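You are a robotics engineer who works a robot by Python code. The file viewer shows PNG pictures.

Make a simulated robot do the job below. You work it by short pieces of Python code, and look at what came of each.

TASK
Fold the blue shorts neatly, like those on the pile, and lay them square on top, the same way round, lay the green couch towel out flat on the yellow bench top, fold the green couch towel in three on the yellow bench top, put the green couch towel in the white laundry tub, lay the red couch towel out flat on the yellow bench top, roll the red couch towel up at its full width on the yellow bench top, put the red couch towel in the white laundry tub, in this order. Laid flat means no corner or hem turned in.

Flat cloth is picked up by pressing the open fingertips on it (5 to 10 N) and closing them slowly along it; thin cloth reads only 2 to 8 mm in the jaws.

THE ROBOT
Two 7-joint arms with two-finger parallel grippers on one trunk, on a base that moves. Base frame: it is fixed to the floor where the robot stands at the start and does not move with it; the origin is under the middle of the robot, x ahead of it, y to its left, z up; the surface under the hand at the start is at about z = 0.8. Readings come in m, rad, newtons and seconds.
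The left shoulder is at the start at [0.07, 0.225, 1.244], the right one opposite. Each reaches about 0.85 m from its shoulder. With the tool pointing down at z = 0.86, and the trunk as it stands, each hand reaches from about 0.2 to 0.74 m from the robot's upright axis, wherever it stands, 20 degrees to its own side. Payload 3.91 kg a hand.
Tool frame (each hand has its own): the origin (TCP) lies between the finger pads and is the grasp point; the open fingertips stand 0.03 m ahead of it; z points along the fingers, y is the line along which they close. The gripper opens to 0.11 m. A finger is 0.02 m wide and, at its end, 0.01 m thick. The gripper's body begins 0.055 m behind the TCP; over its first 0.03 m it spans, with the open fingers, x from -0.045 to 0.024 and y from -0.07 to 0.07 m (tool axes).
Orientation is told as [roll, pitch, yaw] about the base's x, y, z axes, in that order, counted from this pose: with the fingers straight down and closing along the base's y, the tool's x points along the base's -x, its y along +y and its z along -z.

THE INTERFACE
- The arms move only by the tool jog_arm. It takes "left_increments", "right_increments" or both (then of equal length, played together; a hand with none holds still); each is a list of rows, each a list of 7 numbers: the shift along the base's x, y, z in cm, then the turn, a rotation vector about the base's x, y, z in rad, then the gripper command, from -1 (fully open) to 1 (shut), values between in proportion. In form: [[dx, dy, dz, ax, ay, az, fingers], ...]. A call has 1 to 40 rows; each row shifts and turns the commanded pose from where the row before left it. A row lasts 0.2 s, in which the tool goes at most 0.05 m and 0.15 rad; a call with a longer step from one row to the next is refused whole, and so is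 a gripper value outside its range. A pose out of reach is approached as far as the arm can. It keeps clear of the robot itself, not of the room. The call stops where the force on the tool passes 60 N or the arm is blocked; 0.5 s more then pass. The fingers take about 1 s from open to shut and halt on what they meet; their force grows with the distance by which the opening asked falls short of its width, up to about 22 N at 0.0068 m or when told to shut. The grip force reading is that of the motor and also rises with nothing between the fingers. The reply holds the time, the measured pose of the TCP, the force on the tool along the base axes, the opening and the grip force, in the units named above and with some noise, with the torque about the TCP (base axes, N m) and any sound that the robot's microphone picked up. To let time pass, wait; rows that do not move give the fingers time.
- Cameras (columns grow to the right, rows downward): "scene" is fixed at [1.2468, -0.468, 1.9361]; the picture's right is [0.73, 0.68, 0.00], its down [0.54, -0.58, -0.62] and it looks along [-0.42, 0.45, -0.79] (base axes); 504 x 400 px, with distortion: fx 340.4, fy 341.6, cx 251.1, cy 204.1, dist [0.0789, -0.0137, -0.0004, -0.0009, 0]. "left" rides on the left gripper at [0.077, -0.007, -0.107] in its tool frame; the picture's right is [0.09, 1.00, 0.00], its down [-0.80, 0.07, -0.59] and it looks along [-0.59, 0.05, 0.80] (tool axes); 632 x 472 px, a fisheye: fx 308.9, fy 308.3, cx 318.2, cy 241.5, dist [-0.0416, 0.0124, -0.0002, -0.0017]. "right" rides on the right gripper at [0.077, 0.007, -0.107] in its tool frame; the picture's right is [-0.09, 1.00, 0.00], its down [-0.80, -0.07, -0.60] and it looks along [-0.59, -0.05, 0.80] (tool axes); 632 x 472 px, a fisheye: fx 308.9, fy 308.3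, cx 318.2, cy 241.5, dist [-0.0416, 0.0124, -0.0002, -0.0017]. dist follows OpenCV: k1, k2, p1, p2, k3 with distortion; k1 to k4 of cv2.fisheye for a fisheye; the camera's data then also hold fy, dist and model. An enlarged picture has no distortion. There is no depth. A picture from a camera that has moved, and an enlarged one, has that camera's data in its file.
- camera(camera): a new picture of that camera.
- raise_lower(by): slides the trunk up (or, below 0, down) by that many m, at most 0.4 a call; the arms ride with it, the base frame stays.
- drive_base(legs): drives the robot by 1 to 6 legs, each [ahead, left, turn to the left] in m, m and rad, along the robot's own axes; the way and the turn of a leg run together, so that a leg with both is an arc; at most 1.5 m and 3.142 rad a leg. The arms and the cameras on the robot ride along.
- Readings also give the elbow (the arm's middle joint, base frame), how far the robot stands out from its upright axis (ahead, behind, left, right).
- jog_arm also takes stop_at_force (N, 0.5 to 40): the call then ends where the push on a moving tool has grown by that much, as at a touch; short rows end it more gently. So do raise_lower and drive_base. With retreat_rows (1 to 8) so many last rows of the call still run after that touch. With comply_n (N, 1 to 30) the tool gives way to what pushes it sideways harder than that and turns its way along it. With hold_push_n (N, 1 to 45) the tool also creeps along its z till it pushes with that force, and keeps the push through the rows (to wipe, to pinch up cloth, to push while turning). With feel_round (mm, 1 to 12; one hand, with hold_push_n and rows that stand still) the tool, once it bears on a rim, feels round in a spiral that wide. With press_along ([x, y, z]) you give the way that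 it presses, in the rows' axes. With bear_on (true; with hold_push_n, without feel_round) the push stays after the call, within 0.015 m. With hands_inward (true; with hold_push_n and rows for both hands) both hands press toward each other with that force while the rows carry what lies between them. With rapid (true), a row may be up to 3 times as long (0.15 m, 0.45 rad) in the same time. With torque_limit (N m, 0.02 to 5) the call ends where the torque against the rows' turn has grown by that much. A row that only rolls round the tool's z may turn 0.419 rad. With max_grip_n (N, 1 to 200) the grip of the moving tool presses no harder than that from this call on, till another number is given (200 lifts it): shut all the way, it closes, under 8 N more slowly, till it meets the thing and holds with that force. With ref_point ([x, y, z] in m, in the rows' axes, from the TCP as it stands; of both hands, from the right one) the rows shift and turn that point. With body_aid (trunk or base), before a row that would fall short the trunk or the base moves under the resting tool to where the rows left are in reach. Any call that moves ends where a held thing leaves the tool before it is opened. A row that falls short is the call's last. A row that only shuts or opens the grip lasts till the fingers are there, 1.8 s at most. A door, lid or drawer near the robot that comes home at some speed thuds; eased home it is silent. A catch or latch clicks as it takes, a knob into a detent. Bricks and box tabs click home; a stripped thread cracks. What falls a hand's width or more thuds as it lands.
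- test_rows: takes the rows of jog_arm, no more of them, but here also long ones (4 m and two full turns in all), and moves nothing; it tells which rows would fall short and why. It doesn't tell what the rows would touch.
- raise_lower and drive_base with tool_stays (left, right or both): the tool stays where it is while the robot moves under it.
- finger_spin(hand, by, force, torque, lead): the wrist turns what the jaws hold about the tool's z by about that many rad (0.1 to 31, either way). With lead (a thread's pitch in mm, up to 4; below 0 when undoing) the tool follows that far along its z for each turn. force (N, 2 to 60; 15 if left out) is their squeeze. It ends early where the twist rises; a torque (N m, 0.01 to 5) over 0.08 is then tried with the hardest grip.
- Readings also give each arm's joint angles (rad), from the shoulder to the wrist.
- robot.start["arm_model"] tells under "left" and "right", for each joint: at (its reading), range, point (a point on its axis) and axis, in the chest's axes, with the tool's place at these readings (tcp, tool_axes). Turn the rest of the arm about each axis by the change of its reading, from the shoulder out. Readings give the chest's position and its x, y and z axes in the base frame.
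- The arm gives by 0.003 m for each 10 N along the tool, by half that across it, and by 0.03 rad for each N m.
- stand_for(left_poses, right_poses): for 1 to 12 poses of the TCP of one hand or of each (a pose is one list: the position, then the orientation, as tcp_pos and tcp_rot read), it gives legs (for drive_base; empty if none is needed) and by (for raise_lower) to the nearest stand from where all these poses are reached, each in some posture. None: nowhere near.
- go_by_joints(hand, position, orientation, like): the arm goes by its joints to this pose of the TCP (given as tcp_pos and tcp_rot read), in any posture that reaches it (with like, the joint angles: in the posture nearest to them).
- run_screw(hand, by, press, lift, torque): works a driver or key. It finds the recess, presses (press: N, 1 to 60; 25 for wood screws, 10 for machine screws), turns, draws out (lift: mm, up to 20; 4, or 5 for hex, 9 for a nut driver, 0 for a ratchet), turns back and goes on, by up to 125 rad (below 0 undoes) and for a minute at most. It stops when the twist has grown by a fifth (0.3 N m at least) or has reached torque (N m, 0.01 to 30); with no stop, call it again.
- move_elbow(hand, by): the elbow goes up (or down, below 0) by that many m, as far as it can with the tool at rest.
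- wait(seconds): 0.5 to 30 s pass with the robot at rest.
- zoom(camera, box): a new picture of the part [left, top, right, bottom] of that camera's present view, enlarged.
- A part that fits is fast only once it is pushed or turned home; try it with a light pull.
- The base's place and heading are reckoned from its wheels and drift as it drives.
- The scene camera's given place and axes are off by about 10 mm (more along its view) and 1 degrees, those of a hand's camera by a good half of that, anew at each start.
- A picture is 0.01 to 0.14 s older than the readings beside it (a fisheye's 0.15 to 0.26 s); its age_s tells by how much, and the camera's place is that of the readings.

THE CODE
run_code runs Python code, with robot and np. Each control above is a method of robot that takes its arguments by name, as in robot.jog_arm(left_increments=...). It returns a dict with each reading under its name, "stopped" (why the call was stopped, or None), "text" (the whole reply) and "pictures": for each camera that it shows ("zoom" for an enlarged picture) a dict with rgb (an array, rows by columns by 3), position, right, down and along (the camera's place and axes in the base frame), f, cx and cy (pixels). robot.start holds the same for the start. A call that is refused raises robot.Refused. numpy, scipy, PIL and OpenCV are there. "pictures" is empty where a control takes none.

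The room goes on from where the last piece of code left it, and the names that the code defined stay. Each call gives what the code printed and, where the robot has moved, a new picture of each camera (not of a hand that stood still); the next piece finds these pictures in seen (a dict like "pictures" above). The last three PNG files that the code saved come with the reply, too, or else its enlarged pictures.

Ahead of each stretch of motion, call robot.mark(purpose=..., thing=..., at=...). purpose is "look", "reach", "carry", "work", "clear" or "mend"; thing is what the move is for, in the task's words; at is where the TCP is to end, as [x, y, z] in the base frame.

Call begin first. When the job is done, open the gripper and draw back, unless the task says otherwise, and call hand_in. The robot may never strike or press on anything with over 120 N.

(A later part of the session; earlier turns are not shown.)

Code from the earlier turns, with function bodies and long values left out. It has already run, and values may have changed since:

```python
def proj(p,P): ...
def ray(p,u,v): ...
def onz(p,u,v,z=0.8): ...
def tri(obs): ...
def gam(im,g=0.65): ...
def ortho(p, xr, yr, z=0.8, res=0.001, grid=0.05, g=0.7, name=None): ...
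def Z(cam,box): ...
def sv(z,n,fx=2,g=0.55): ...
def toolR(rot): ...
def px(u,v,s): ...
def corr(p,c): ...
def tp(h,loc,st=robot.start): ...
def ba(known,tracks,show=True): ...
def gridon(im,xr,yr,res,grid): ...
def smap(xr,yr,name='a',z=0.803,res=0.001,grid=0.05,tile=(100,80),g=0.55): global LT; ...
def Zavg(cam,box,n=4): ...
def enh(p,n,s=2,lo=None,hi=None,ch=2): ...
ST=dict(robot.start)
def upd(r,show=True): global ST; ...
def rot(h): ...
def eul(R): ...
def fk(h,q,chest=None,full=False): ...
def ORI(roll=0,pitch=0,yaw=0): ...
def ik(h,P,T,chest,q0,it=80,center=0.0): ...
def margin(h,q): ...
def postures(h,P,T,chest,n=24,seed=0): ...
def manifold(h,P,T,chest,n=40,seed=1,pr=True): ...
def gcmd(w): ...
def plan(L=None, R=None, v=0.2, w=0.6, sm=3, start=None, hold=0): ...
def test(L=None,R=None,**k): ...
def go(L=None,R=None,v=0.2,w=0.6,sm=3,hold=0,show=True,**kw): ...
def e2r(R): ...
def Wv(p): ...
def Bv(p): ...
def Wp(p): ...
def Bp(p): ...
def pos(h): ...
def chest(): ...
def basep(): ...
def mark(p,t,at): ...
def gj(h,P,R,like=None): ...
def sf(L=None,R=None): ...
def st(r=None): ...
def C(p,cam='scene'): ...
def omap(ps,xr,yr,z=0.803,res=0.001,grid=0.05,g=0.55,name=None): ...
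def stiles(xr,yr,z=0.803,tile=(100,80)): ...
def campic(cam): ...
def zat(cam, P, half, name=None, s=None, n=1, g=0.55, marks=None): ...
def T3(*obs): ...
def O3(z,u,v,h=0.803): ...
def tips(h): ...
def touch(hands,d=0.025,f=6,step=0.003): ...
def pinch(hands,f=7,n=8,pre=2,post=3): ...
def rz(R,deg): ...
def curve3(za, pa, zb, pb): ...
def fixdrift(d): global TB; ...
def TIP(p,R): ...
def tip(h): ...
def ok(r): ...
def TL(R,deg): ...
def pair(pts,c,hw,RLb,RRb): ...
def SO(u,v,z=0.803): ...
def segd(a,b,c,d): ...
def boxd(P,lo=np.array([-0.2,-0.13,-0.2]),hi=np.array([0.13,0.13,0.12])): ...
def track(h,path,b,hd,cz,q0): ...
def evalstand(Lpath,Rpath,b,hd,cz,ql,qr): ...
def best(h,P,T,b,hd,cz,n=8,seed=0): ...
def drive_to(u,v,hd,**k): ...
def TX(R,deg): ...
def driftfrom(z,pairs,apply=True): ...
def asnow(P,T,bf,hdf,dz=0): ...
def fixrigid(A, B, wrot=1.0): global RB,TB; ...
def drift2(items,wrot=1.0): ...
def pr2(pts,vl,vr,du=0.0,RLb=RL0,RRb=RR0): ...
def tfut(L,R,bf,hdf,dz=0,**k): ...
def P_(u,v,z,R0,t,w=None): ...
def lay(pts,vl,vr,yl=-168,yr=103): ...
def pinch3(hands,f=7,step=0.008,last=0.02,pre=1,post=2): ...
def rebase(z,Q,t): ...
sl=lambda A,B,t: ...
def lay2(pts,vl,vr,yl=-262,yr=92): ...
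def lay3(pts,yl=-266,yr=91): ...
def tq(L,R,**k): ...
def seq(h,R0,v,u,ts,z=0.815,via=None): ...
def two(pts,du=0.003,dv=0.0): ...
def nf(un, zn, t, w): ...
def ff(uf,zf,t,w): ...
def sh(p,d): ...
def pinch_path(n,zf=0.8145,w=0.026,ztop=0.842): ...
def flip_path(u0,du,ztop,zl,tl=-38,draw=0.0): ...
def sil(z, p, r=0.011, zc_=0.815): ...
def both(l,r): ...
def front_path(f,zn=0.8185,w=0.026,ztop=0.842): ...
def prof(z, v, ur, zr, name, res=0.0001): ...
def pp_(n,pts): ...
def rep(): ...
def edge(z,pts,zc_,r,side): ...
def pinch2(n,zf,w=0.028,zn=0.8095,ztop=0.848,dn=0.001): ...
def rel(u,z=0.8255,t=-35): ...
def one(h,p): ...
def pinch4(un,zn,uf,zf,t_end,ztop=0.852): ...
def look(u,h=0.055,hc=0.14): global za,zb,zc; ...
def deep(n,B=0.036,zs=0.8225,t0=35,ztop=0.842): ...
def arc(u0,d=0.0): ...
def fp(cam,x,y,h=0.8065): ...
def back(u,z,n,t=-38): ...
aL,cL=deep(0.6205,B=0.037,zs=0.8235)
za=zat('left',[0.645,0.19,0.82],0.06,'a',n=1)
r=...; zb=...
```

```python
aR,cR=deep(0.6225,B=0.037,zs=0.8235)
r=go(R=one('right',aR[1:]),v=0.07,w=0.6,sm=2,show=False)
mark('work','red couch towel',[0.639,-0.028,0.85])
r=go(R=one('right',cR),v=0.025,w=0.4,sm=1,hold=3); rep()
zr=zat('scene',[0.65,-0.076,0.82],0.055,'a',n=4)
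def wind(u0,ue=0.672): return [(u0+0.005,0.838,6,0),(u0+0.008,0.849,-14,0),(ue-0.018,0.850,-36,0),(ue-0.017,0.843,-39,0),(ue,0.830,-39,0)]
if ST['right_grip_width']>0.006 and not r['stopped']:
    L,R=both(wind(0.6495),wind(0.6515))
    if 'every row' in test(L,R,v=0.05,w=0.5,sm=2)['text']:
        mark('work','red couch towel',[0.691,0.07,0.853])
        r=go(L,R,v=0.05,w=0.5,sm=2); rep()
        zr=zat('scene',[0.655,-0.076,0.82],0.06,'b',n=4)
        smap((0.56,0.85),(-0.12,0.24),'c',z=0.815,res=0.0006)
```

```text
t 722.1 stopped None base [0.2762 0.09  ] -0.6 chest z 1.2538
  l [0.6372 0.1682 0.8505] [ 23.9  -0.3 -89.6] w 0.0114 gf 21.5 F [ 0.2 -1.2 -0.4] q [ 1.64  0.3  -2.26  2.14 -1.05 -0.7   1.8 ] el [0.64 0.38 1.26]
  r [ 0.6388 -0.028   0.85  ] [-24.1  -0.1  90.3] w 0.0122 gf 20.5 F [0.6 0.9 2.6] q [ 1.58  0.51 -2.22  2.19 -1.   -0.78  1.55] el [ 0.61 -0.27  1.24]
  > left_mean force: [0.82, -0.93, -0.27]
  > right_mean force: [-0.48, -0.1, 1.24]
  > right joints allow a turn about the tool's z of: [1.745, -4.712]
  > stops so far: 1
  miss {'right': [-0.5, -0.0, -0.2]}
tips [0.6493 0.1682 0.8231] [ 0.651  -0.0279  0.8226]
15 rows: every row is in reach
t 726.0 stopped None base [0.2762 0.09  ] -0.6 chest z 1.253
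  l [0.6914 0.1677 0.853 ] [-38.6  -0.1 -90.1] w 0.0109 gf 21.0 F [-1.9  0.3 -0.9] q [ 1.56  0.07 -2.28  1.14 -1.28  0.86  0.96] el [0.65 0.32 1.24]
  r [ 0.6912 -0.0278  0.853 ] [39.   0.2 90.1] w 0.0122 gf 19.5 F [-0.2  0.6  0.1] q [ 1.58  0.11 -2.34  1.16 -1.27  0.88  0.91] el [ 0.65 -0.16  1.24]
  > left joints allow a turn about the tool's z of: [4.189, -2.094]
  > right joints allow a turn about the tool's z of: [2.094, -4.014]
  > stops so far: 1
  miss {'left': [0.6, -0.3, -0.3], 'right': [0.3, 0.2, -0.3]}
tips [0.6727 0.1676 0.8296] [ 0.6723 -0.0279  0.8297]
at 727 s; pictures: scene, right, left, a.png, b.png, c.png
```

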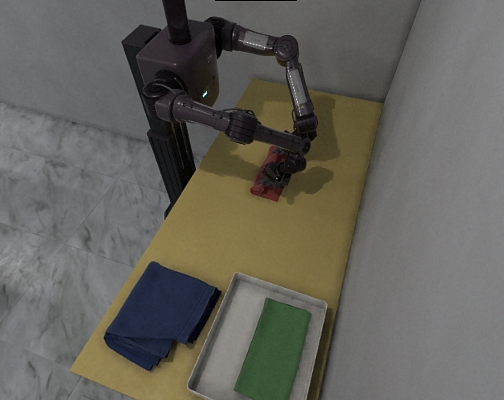

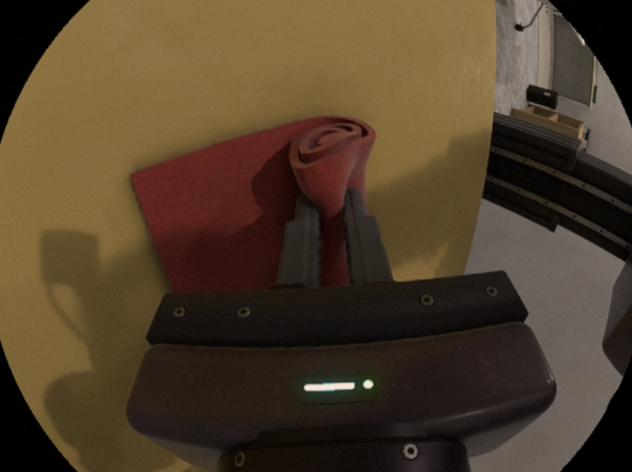

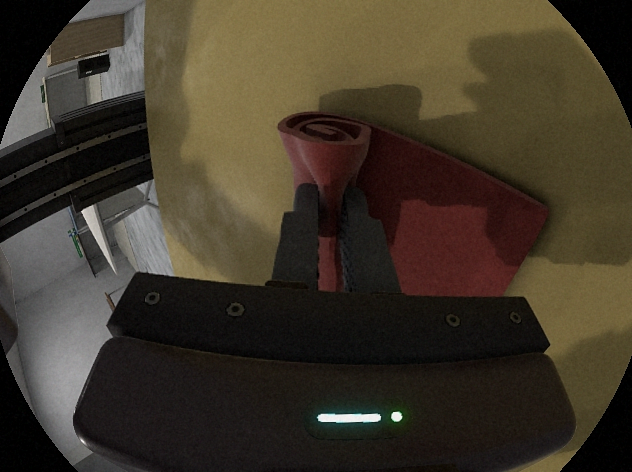

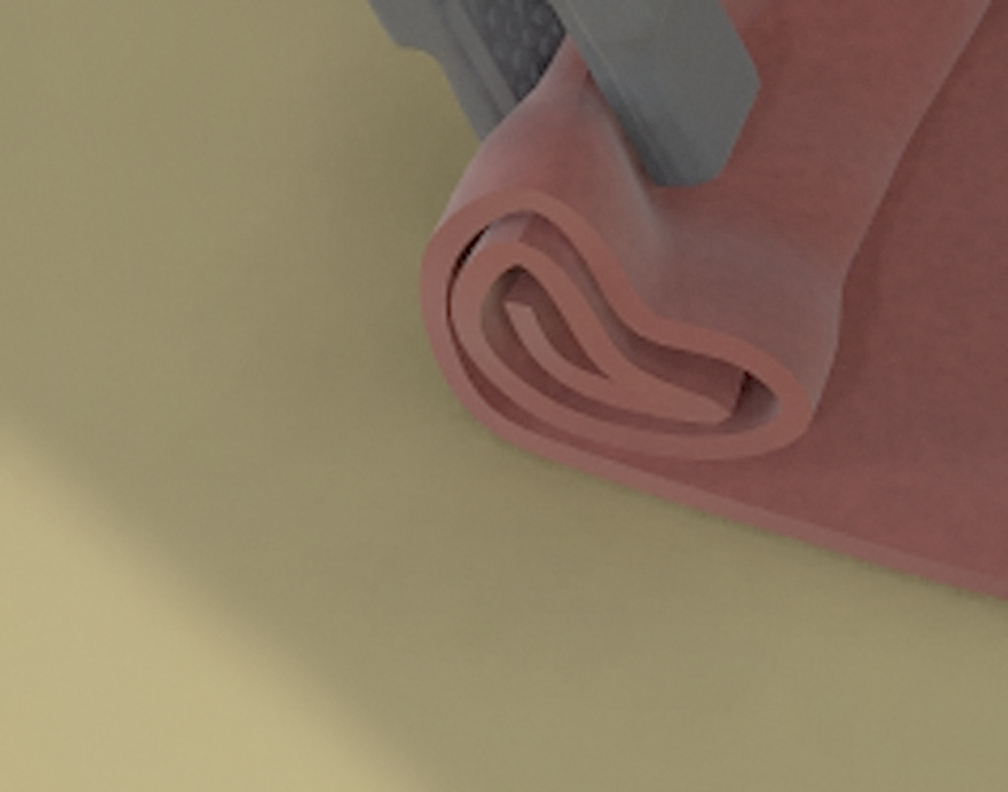

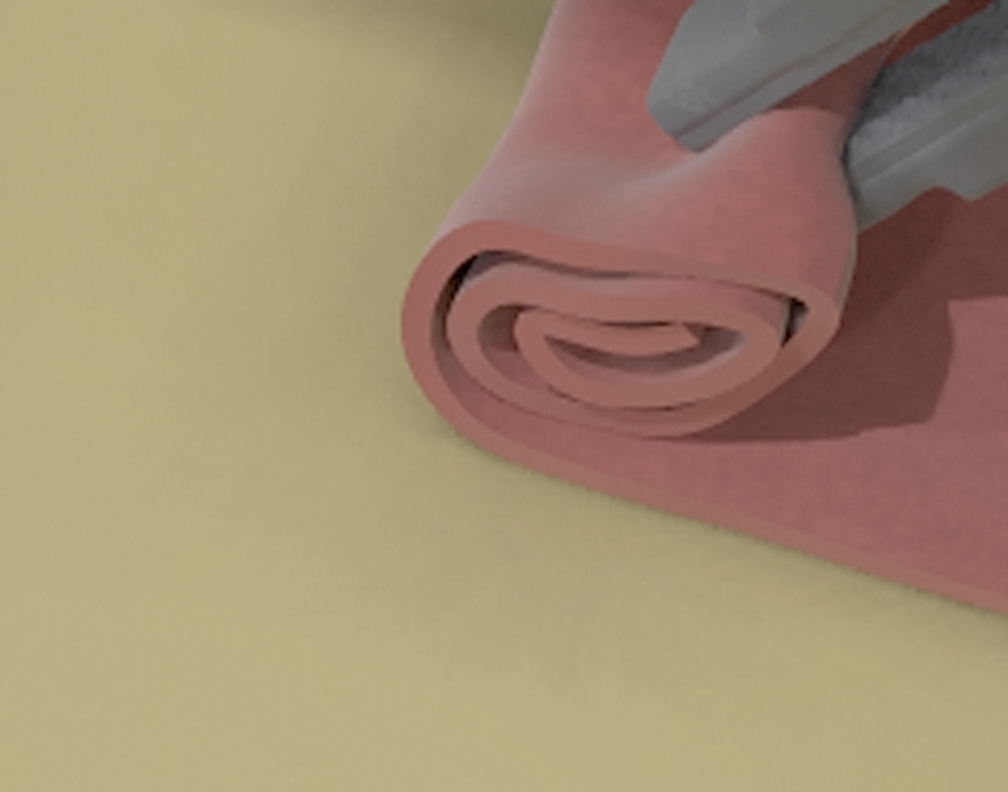

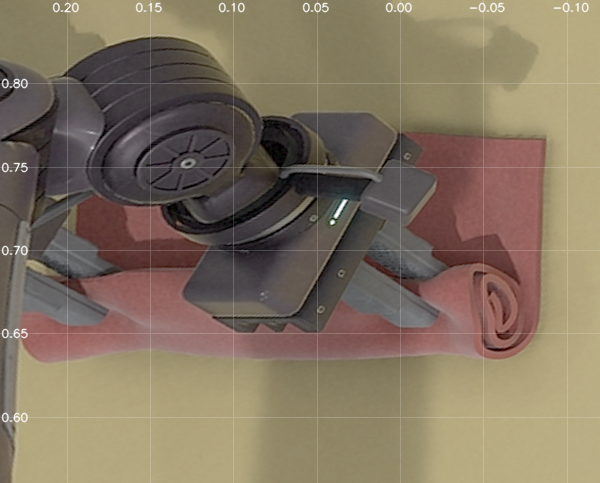

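```python
p1,p2=back(0.6725,0.830,0.631,t=-39)
mark('reach','red couch towel',[0.633,0.168,0.885])
r=go(L=one('left',p1),v=0.03,sm=1,hold=1,show=False)
r=go(L=one('left',p2),v=0.08,w=0.65,sm=2); rep()
za=zat('left',[0.655,0.19,0.82],0.06,'a',n=1)
smap((0.56,0.85),(-0.12,0.24),'b',z=0.815,res=0.0006)
```

```text
t 730.5 stopped None base [0.2762 0.09  ] -0.6 chest z 1.253
  l [0.6329 0.1682 0.885 ] [ 28.   -0.2 -90.1] w 0.045 gf 0.0 F [ 1.8  0.3 -0.5] q [ 1.7   0.26 -2.22  2.25 -1.18 -0.73  1.97] el [0.65 0.37 1.28]
  r [ 0.6909 -0.0278  0.853 ] [39.   0.2 90.2] w 0.0122 gf 19.7 F [-1.2  0.  -2.1] q [ 1.58  0.1  -2.34  1.16 -1.27  0.88  0.9 ] el [ 0.65 -0.16  1.24]
  > left joints allow a turn about the tool's z of: [5.236, -1.222]
  > stops so far: 1
  miss {'left': [-0.3, 0.2, -0.3]}
tips [0.647  0.1681 0.8585] [ 0.672  -0.028   0.8297]
at 731 s; pictures: scene, left, a.png, b.png
```

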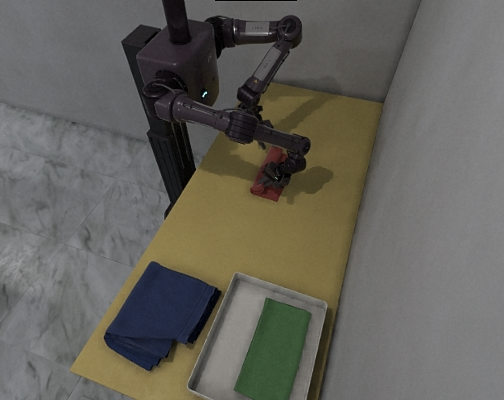

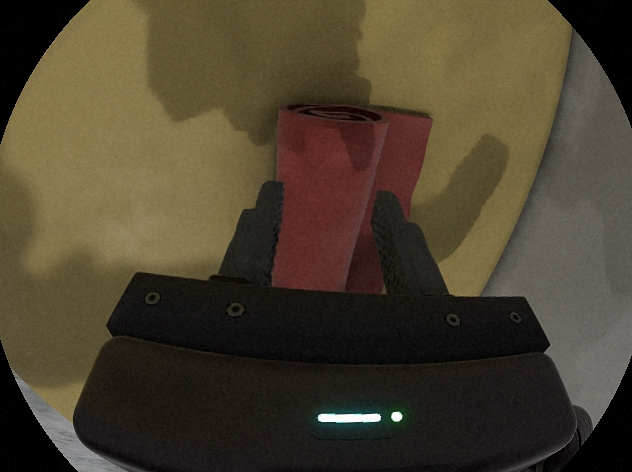

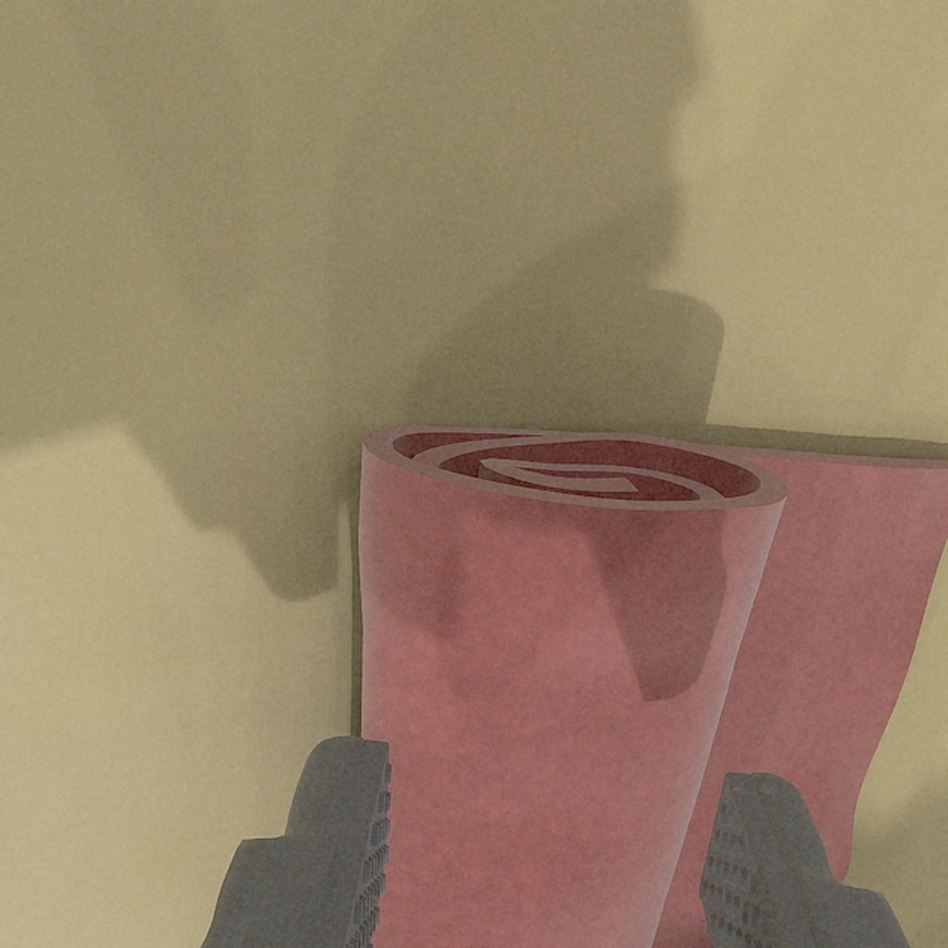

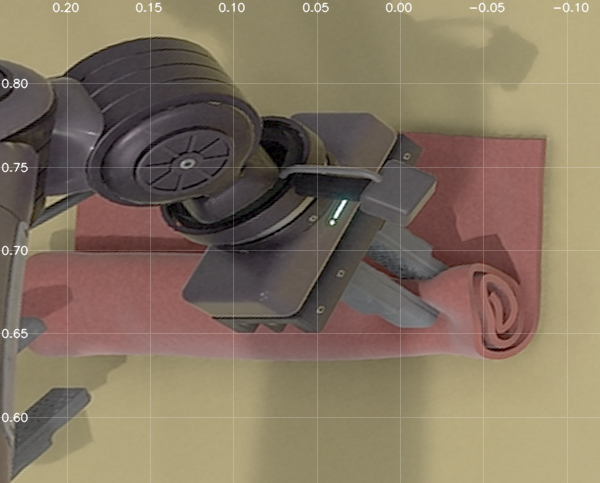

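```python
e=edge(za,[(364,450),(362,600),(364,730)],0.814,0.011,1); print('nose',e)
print('front',edge(za,[(786,495),(735,660),(690,820)],0.826,0.014,-1))
n=0.5*(e[1][0]+e[2][0]); assert 0.625<n<0.645
aL,cL=deep(n,B=0.037,zs=0.826)
r=go(L=one('left',aL[1:]),v=0.07,w=0.6,sm=2,show=False)
mark('work','red couch towel',[n+0.017,0.168,0.852])
r=go(L=one('left',cL),v=0.025,w=0.4,sm=1,hold=3); rep()
za=zat('left',[0.66,0.19,0.82],0.06,'a',n=1)
if ST['left_grip_width']>0.006 and not r['stopped']:
    p1,p2=back(0.6725,0.830,0.633,t=-39)
    mark('reach','red couch towel',[0.635,-0.028,0.885])
    r=go(R=one('right',p1),v=0.03,sm=1,hold=1,show=False)
    r=go(R=one('right',p2),v=0.08,w=0.65,sm=2); rep()
    zb=zat('right',[0.655,-0.05,0.82],0.06,'b',n=1)
smap((0.56,0.85),(-0.12,0.24),'c',z=0.815,res=0.0006)
```

```text
nose [[0.6361, 0.206], [0.636, 0.184], [0.6365, 0.162]]
front [[0.7123, 0.2], [0.7089, 0.172], [0.7062, 0.139]]
t 733.4 stopped None base [0.2762 0.09  ] -0.6 chest z 1.2546
  l [0.6525 0.1681 0.8529] [ 24.3   0.  -89.9] w 0.0125 gf 20.0 F [-0.6 -0.4 -0.5] q [ 1.64  0.31 -2.25  2.12 -1.03 -0.68  1.75] el [0.64 0.39 1.26]
  r [ 0.6909 -0.0278  0.8531] [39.   0.2 90.1] w 0.0122 gf 19.8 F [ 0.2  1.  -1. ] q [ 1.58  0.1  -2.34  1.16 -1.27  0.88  0.9 ] el [ 0.65 -0.16  1.24]
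  > left_mean force: [-0.34, -0.64, -0.52]
  > right_mean force: [-0.16, 0.91, -0.91]
  > left joints allow a turn about the tool's z of: [4.887, -1.396]
  > stops so far: 1
  miss {'left': [-0.6, 0.1, 0.2]}
tips [0.6648 0.1681 0.8256] [ 0.672  -0.0279  0.8298]
t 737.3 stopped None base [0.2761 0.0899] -0.6 chest z 1.2546
  l [0.6523 0.1678 0.8528] [ 24.3   0.1 -89.9] w 0.0125 gf 19.9 F [0.2 0.2 0.2] q [ 1.64  0.31 -2.25  2.11 -1.03 -0.68  1.74] el [0.64 0.39 1.26]
  r [ 0.6357 -0.0277  0.8863] [-28.1  -0.1  90.2] w 0.0458 gf 0.1 F [ 0.7 -1.2  0.2] q [ 1.7   0.44 -2.24  2.29 -1.1  -0.78  1.76] el [ 0.62 -0.25  1.28]
  > right joints allow a turn about the tool's z of: [1.396, -4.887]
  > stops so far: 1
  miss {'right': [0.5, 0.3, 1.0]}
tips [0.6647 0.1679 0.8255] [ 0.6498 -0.0276  0.8598]
at 737 s; pictures: scene, right, left, a.png, b.png, c.png
```

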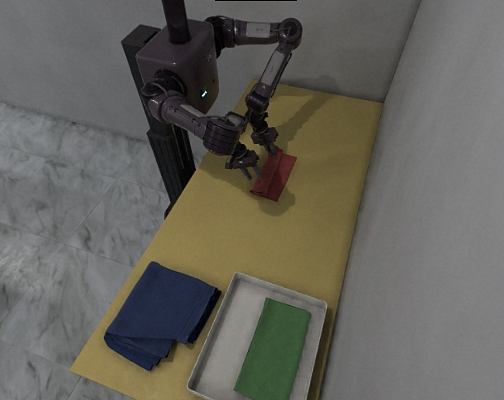

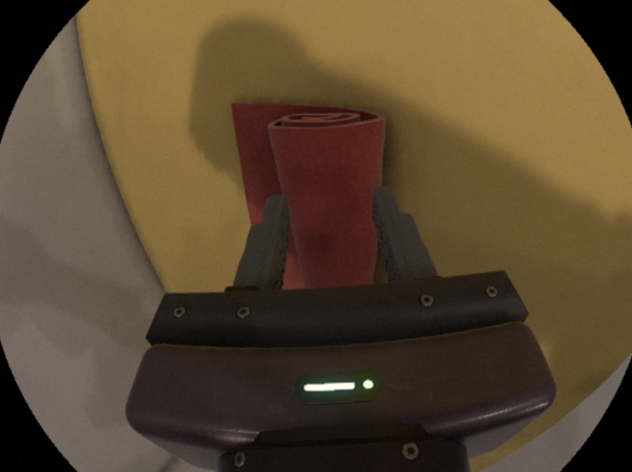

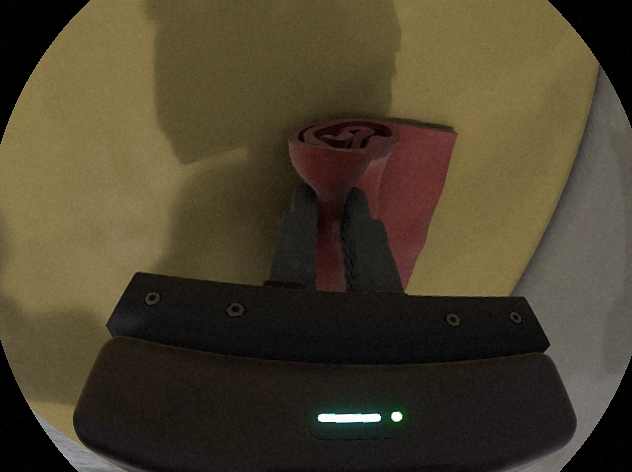

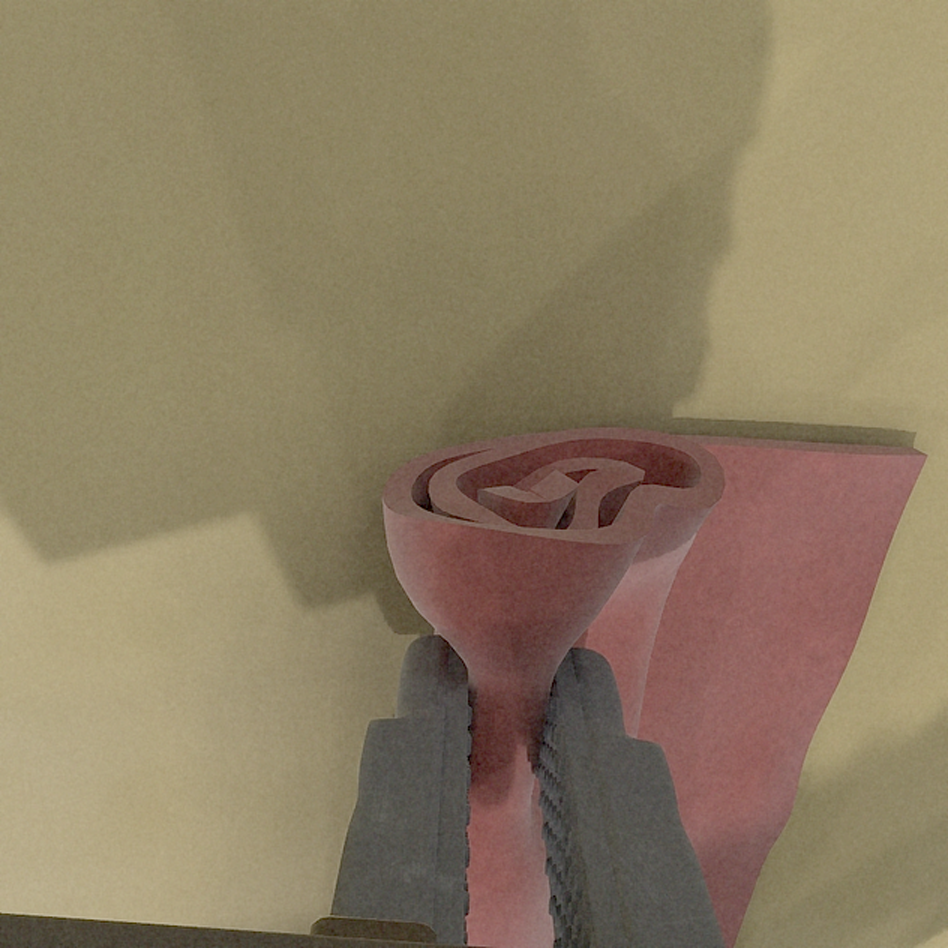

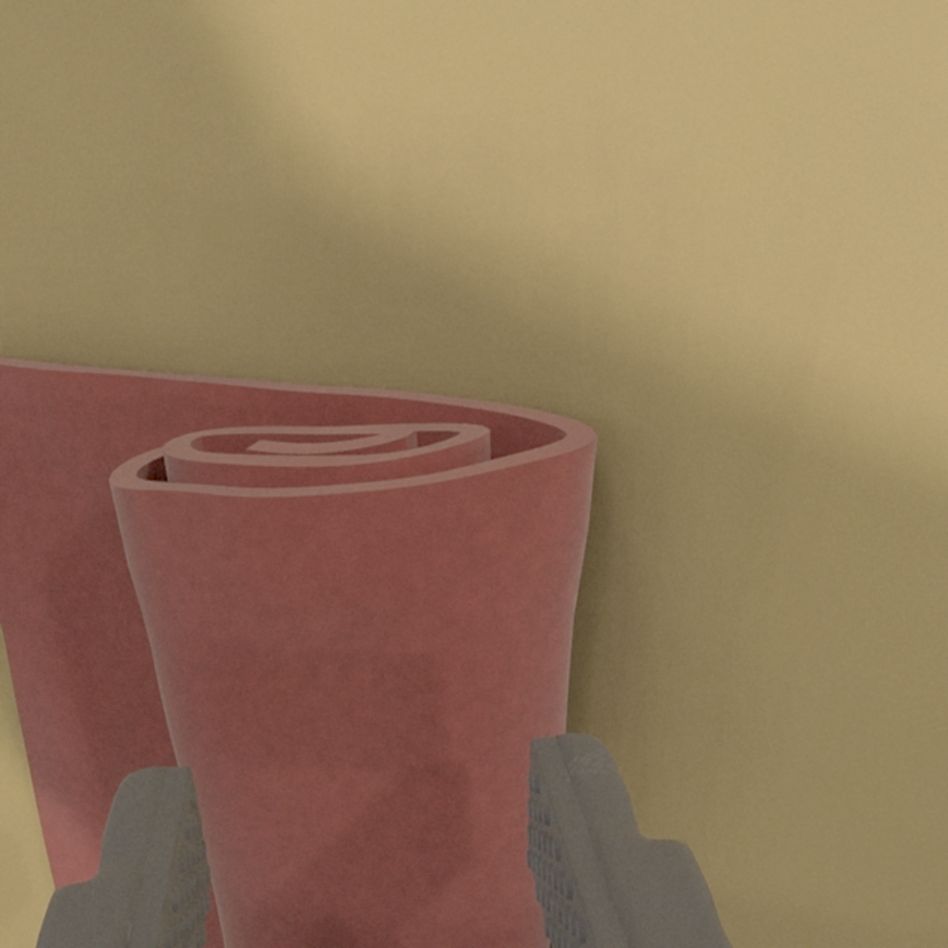

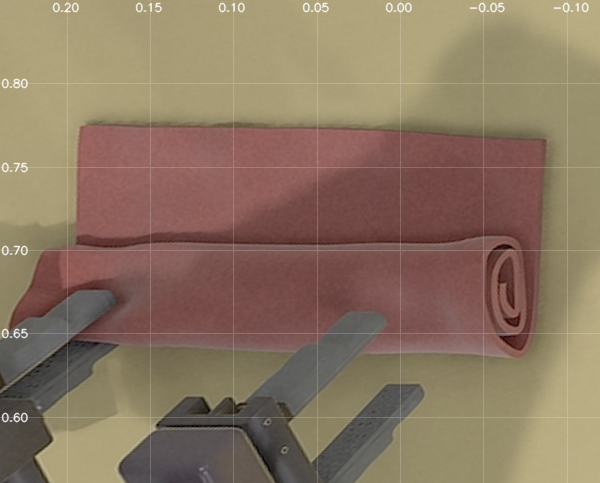

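```python
print('nose',edge(zb,[(597,440),(577,590),(566,720)],0.812,0.009,1))
print('front',edge(zb,[(111,480),(150,630),(185,760)],0.824,0.013,-1))
zr=zat('scene',[0.67,-0.076,0.82],0.055,'a',n=4)
prof(zr,-0.074,(0.62,0.73),(0.795,0.86),'b')
```

```text
nose [[0.6326, -0.066], [0.6346, -0.044], [0.6357, -0.022]]
front [[0.715, -0.061], [0.7126, -0.035], [0.7099, -0.01]]
at 737 s; pictures: a.png, b.png
```

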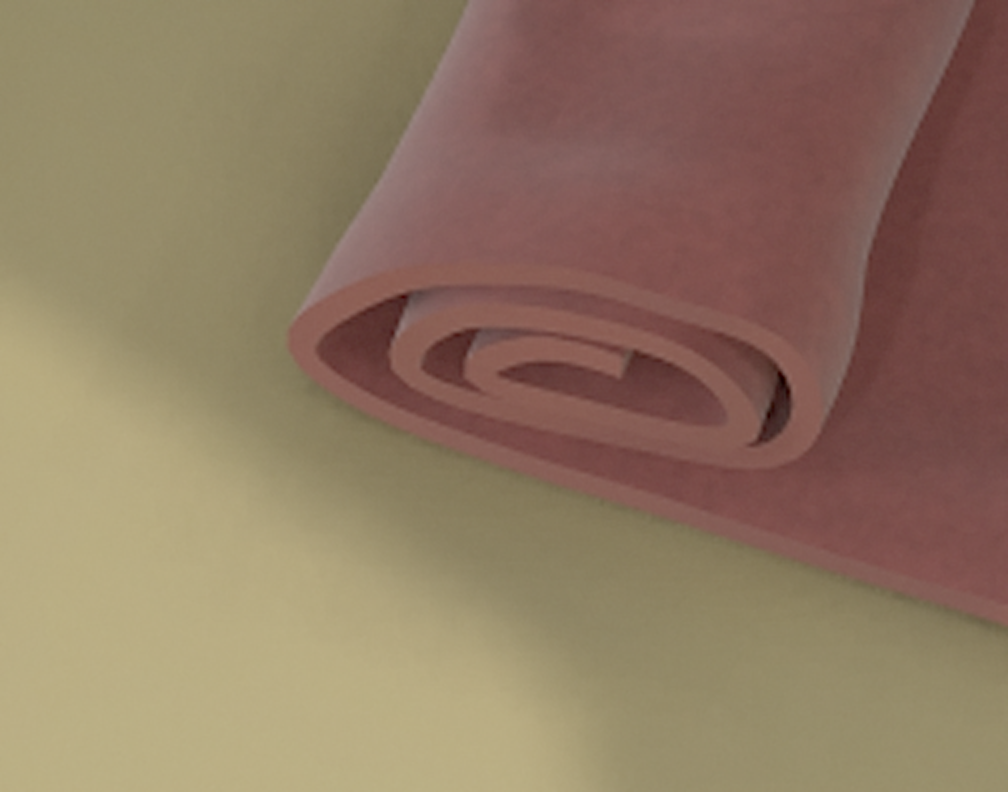

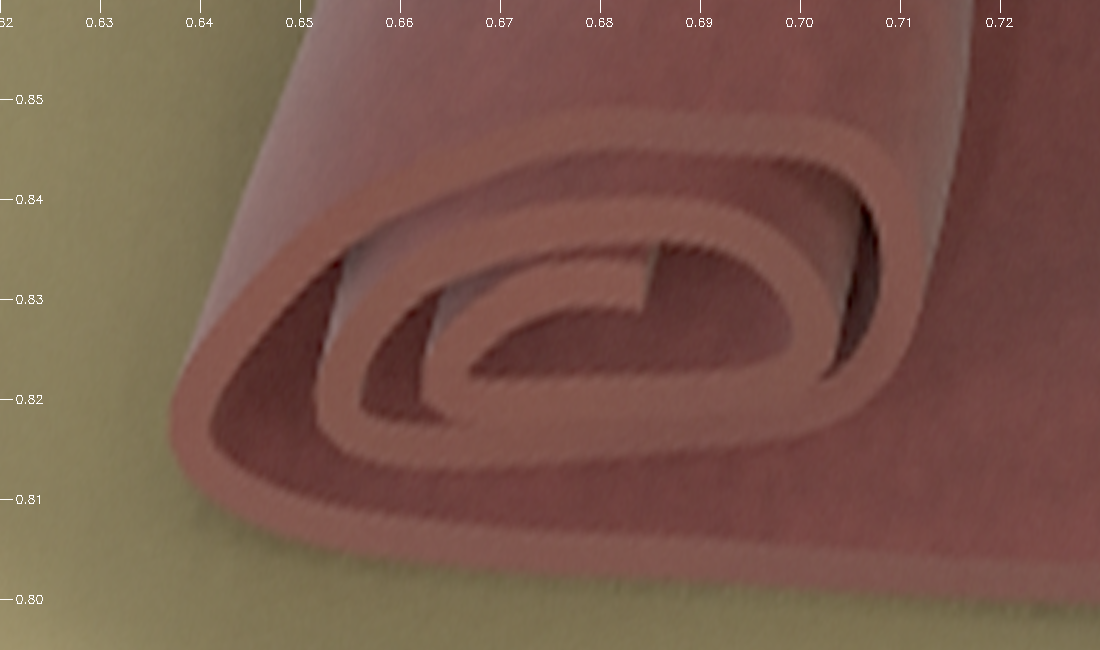

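```python
aR=[nf(0.640,0.814,30,0.043)]
cR=[nf(0.648,0.8135,31,0.032),ff(0.674,0.826,30,0.022),ff(0.674,0.8275,24,0.012)[:3]+(0,)]
r=go(R=one('right',aR),v=0.06,w=0.6,sm=2,show=False)
mark('work','red couch towel',[0.656,-0.028,0.852])
r=go(R=one('right',cR),v=0.025,w=0.4,sm=1,hold=3); rep()
zr=zat('scene',[0.67,-0.076,0.82],0.055,'a',n=4)
def wind(u0,ue=0.672,h=0.003): return [(u0+0.003,0.839+h,6,0),(0.6*u0+0.4*(ue-0.018)+0.003,0.850+h,-14,0),(ue-0.018,0.851+h,-36,0),(ue-0.017,0.843+h,-39,0),(ue-0.002,0.831+h,-39,0)]
if ST['right_grip_width']>0.008 and not r['stopped']:
    L,R=both(wind(0.6647),wind(0.6685))
    if 'every row' in test(L,R,v=0.05,w=0.5,sm=2)['text']:
        mark('work','red couch towel',[0.689,0.07,0.857])
        r=go(L,R,v=0.05,w=0.5,sm=2); rep()
        zr=zat('scene',[0.655,-0.076,0.82],0.06,'b',n=4)
        smap((0.56,0.85),(-0.12,0.24),'c',z=0.815,res=0.0006)
```

```text
t 741.3 stopped None base [0.2762 0.09  ] -0.6 chest z 1.2536
  l [0.6523 0.1677 0.8529] [ 24.3   0.  -89.9] w 0.0125 gf 21.2 F [ 0.2 -1.  -0.4] q [ 1.65  0.31 -2.25  2.12 -1.03 -0.68  1.75] el [0.64 0.39 1.26]
  r [ 0.6569 -0.0284  0.8527] [-23.9   0.   90.1] w 0.0088 gf 22.8 F [0.3 0.2 0.1] q [ 1.57  0.54 -2.18  2.15 -1.01 -0.74  1.49] el [ 0.61 -0.28  1.24]
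  > left_mean force: [0.53, -0.73, -0.51]
  > right_mean force: [0.73, 0.15, 0.21]
  > right joints allow a turn about the tool's z of: [1.745, -4.712]
  > stops so far: 1
  miss {'right': [0.6, -0.4, 0.2]}
tips [0.6646 0.1677 0.8256] [ 0.6691 -0.0284  0.8253]
15 rows: every row is in reach
t 745.2 stopped None base [0.2762 0.09  ] -0.6 chest z 1.2539
  l [0.6895 0.1685 0.8566] [-39.2   0.3 -90.1] w 0.0112 gf 18.2 F [-1.2  0.2  0.7] q [ 1.56  0.07 -2.28  1.14 -1.3   0.87  0.96] el [0.65 0.32 1.24]
  r [ 0.6885 -0.0273  0.8568] [38.8  0.4 90. ] w 0.007 gf 18.7 F [ 0.9 -0.4  1.4] q [ 1.58  0.12 -2.31  1.18 -1.29  0.85  0.91] el [ 0.65 -0.16  1.24]
  > left joints allow a turn about the tool's z of: [4.189, -2.094]
  > right joints allow a turn about the tool's z of: [2.094, -4.014]
  > stops so far: 1
  miss {'left': [0.6, 0.5, -0.7], 'right': [-0.4, 0.7, -0.5]}
tips [0.6706 0.1687 0.8333] [ 0.6697 -0.0275  0.8334]
at 745 s; pictures: scene, right, left, a.png, b.png, c.png
```

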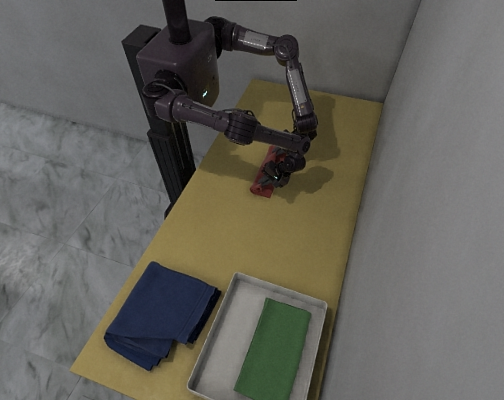

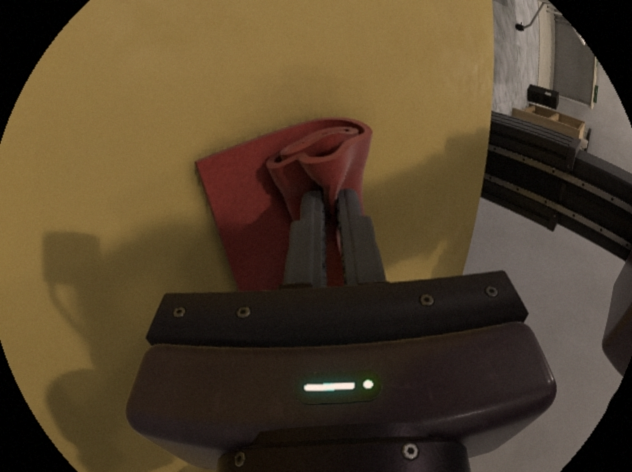

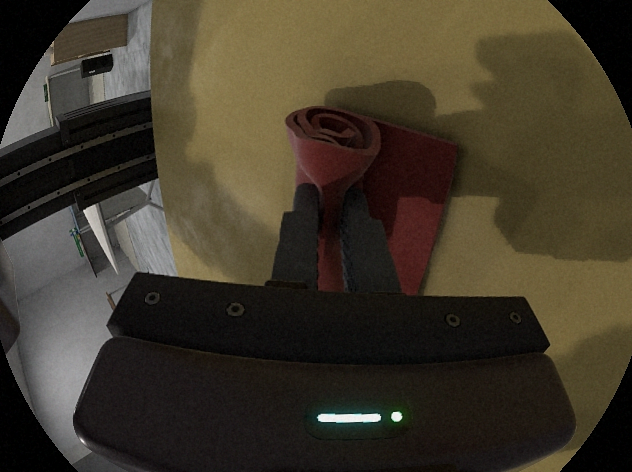

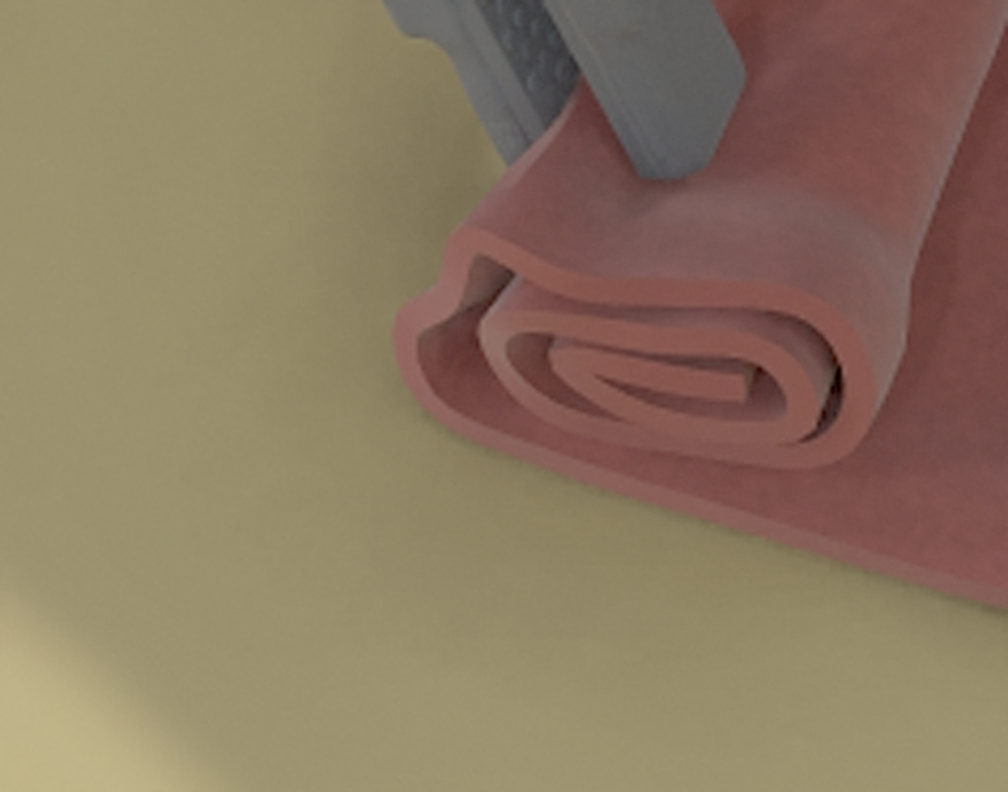

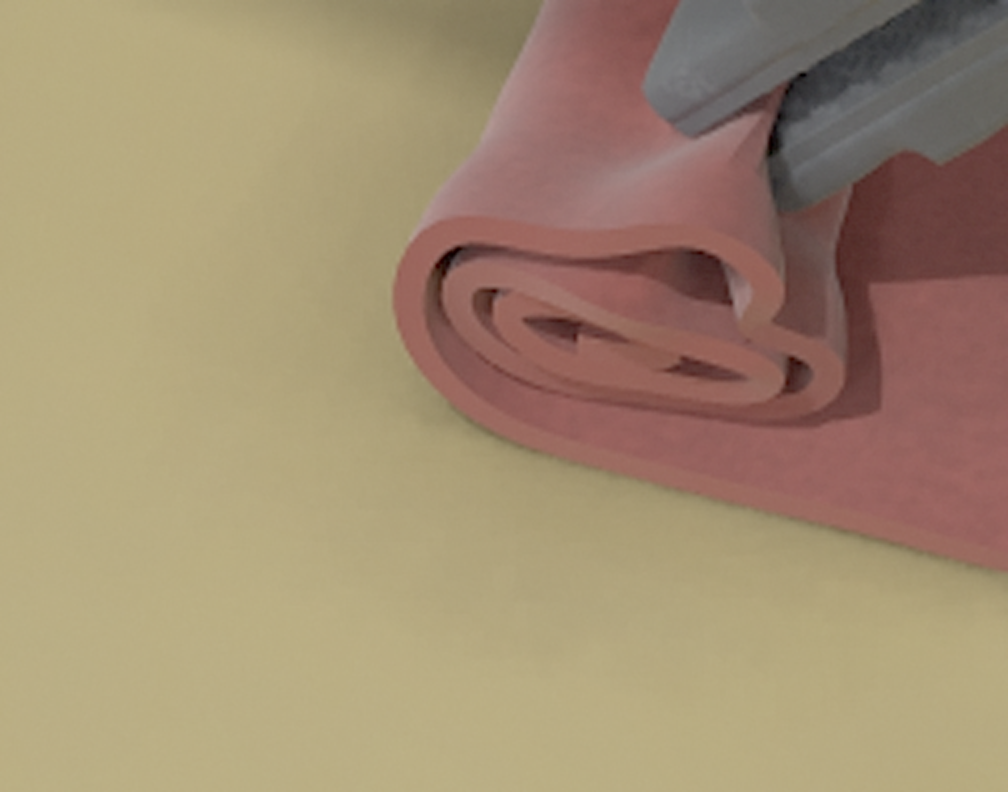

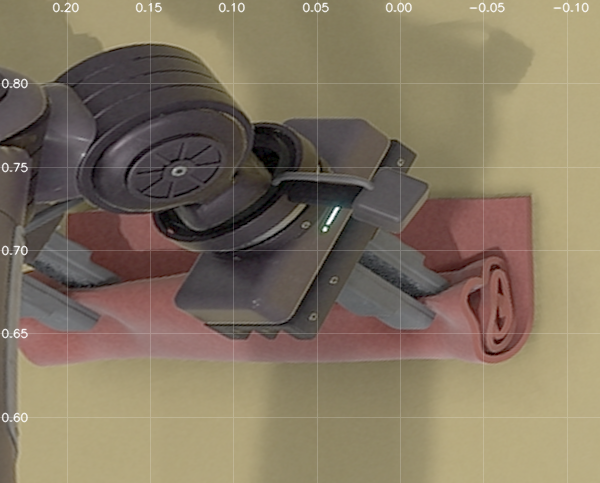

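```python
p1,p2=back(0.670,0.8335,0.629,t=-39)
p2[-1]=nf(0.625,0.851,28,0.046)
mark('reach','red couch towel',[0.631,-0.028,0.888])
r=go(R=one('right',p1),v=0.03,sm=1,hold=1,show=False)
r=go(R=one('right',p2),v=0.08,w=0.65,sm=2); rep()
zb=zat('right',[0.655,-0.05,0.82],0.06,'a',n=1)
zr=zat('scene',[0.655,-0.076,0.82],0.06,'b',n=4)
smap((0.56,0.85),(-0.12,0.24),'c',z=0.815,res=0.0006)
```

```text
t 749.3 stopped None base [0.2762 0.09  ] -0.6 chest z 1.2525
  l [0.6894 0.1685 0.8566] [-39.2   0.3 -90.1] w 0.0112 gf 17.4 F [-0.4  0.4 -0.3] q [ 1.56  0.07 -2.28  1.14 -1.3   0.87  0.95] el [0.65 0.32 1.24]
  r [ 0.632  -0.0283  0.8877] [-27.9  -0.3  90. ] w 0.0458 gf 0.2 F [ 0.3 -0.1 -0.8] q [ 1.71  0.44 -2.24  2.31 -1.11 -0.78  1.78] el [ 0.62 -0.25  1.28]
  > right joints allow a turn about the tool's z of: [1.396, -4.887]
  > stops so far: 1
  miss {'right': [0.8, -0.3, -0.6]}
tips [0.6704 0.1686 0.8333] [ 0.6461 -0.0281  0.8612]
at 749 s; pictures: scene, right, a.png, b.png, c.png
```

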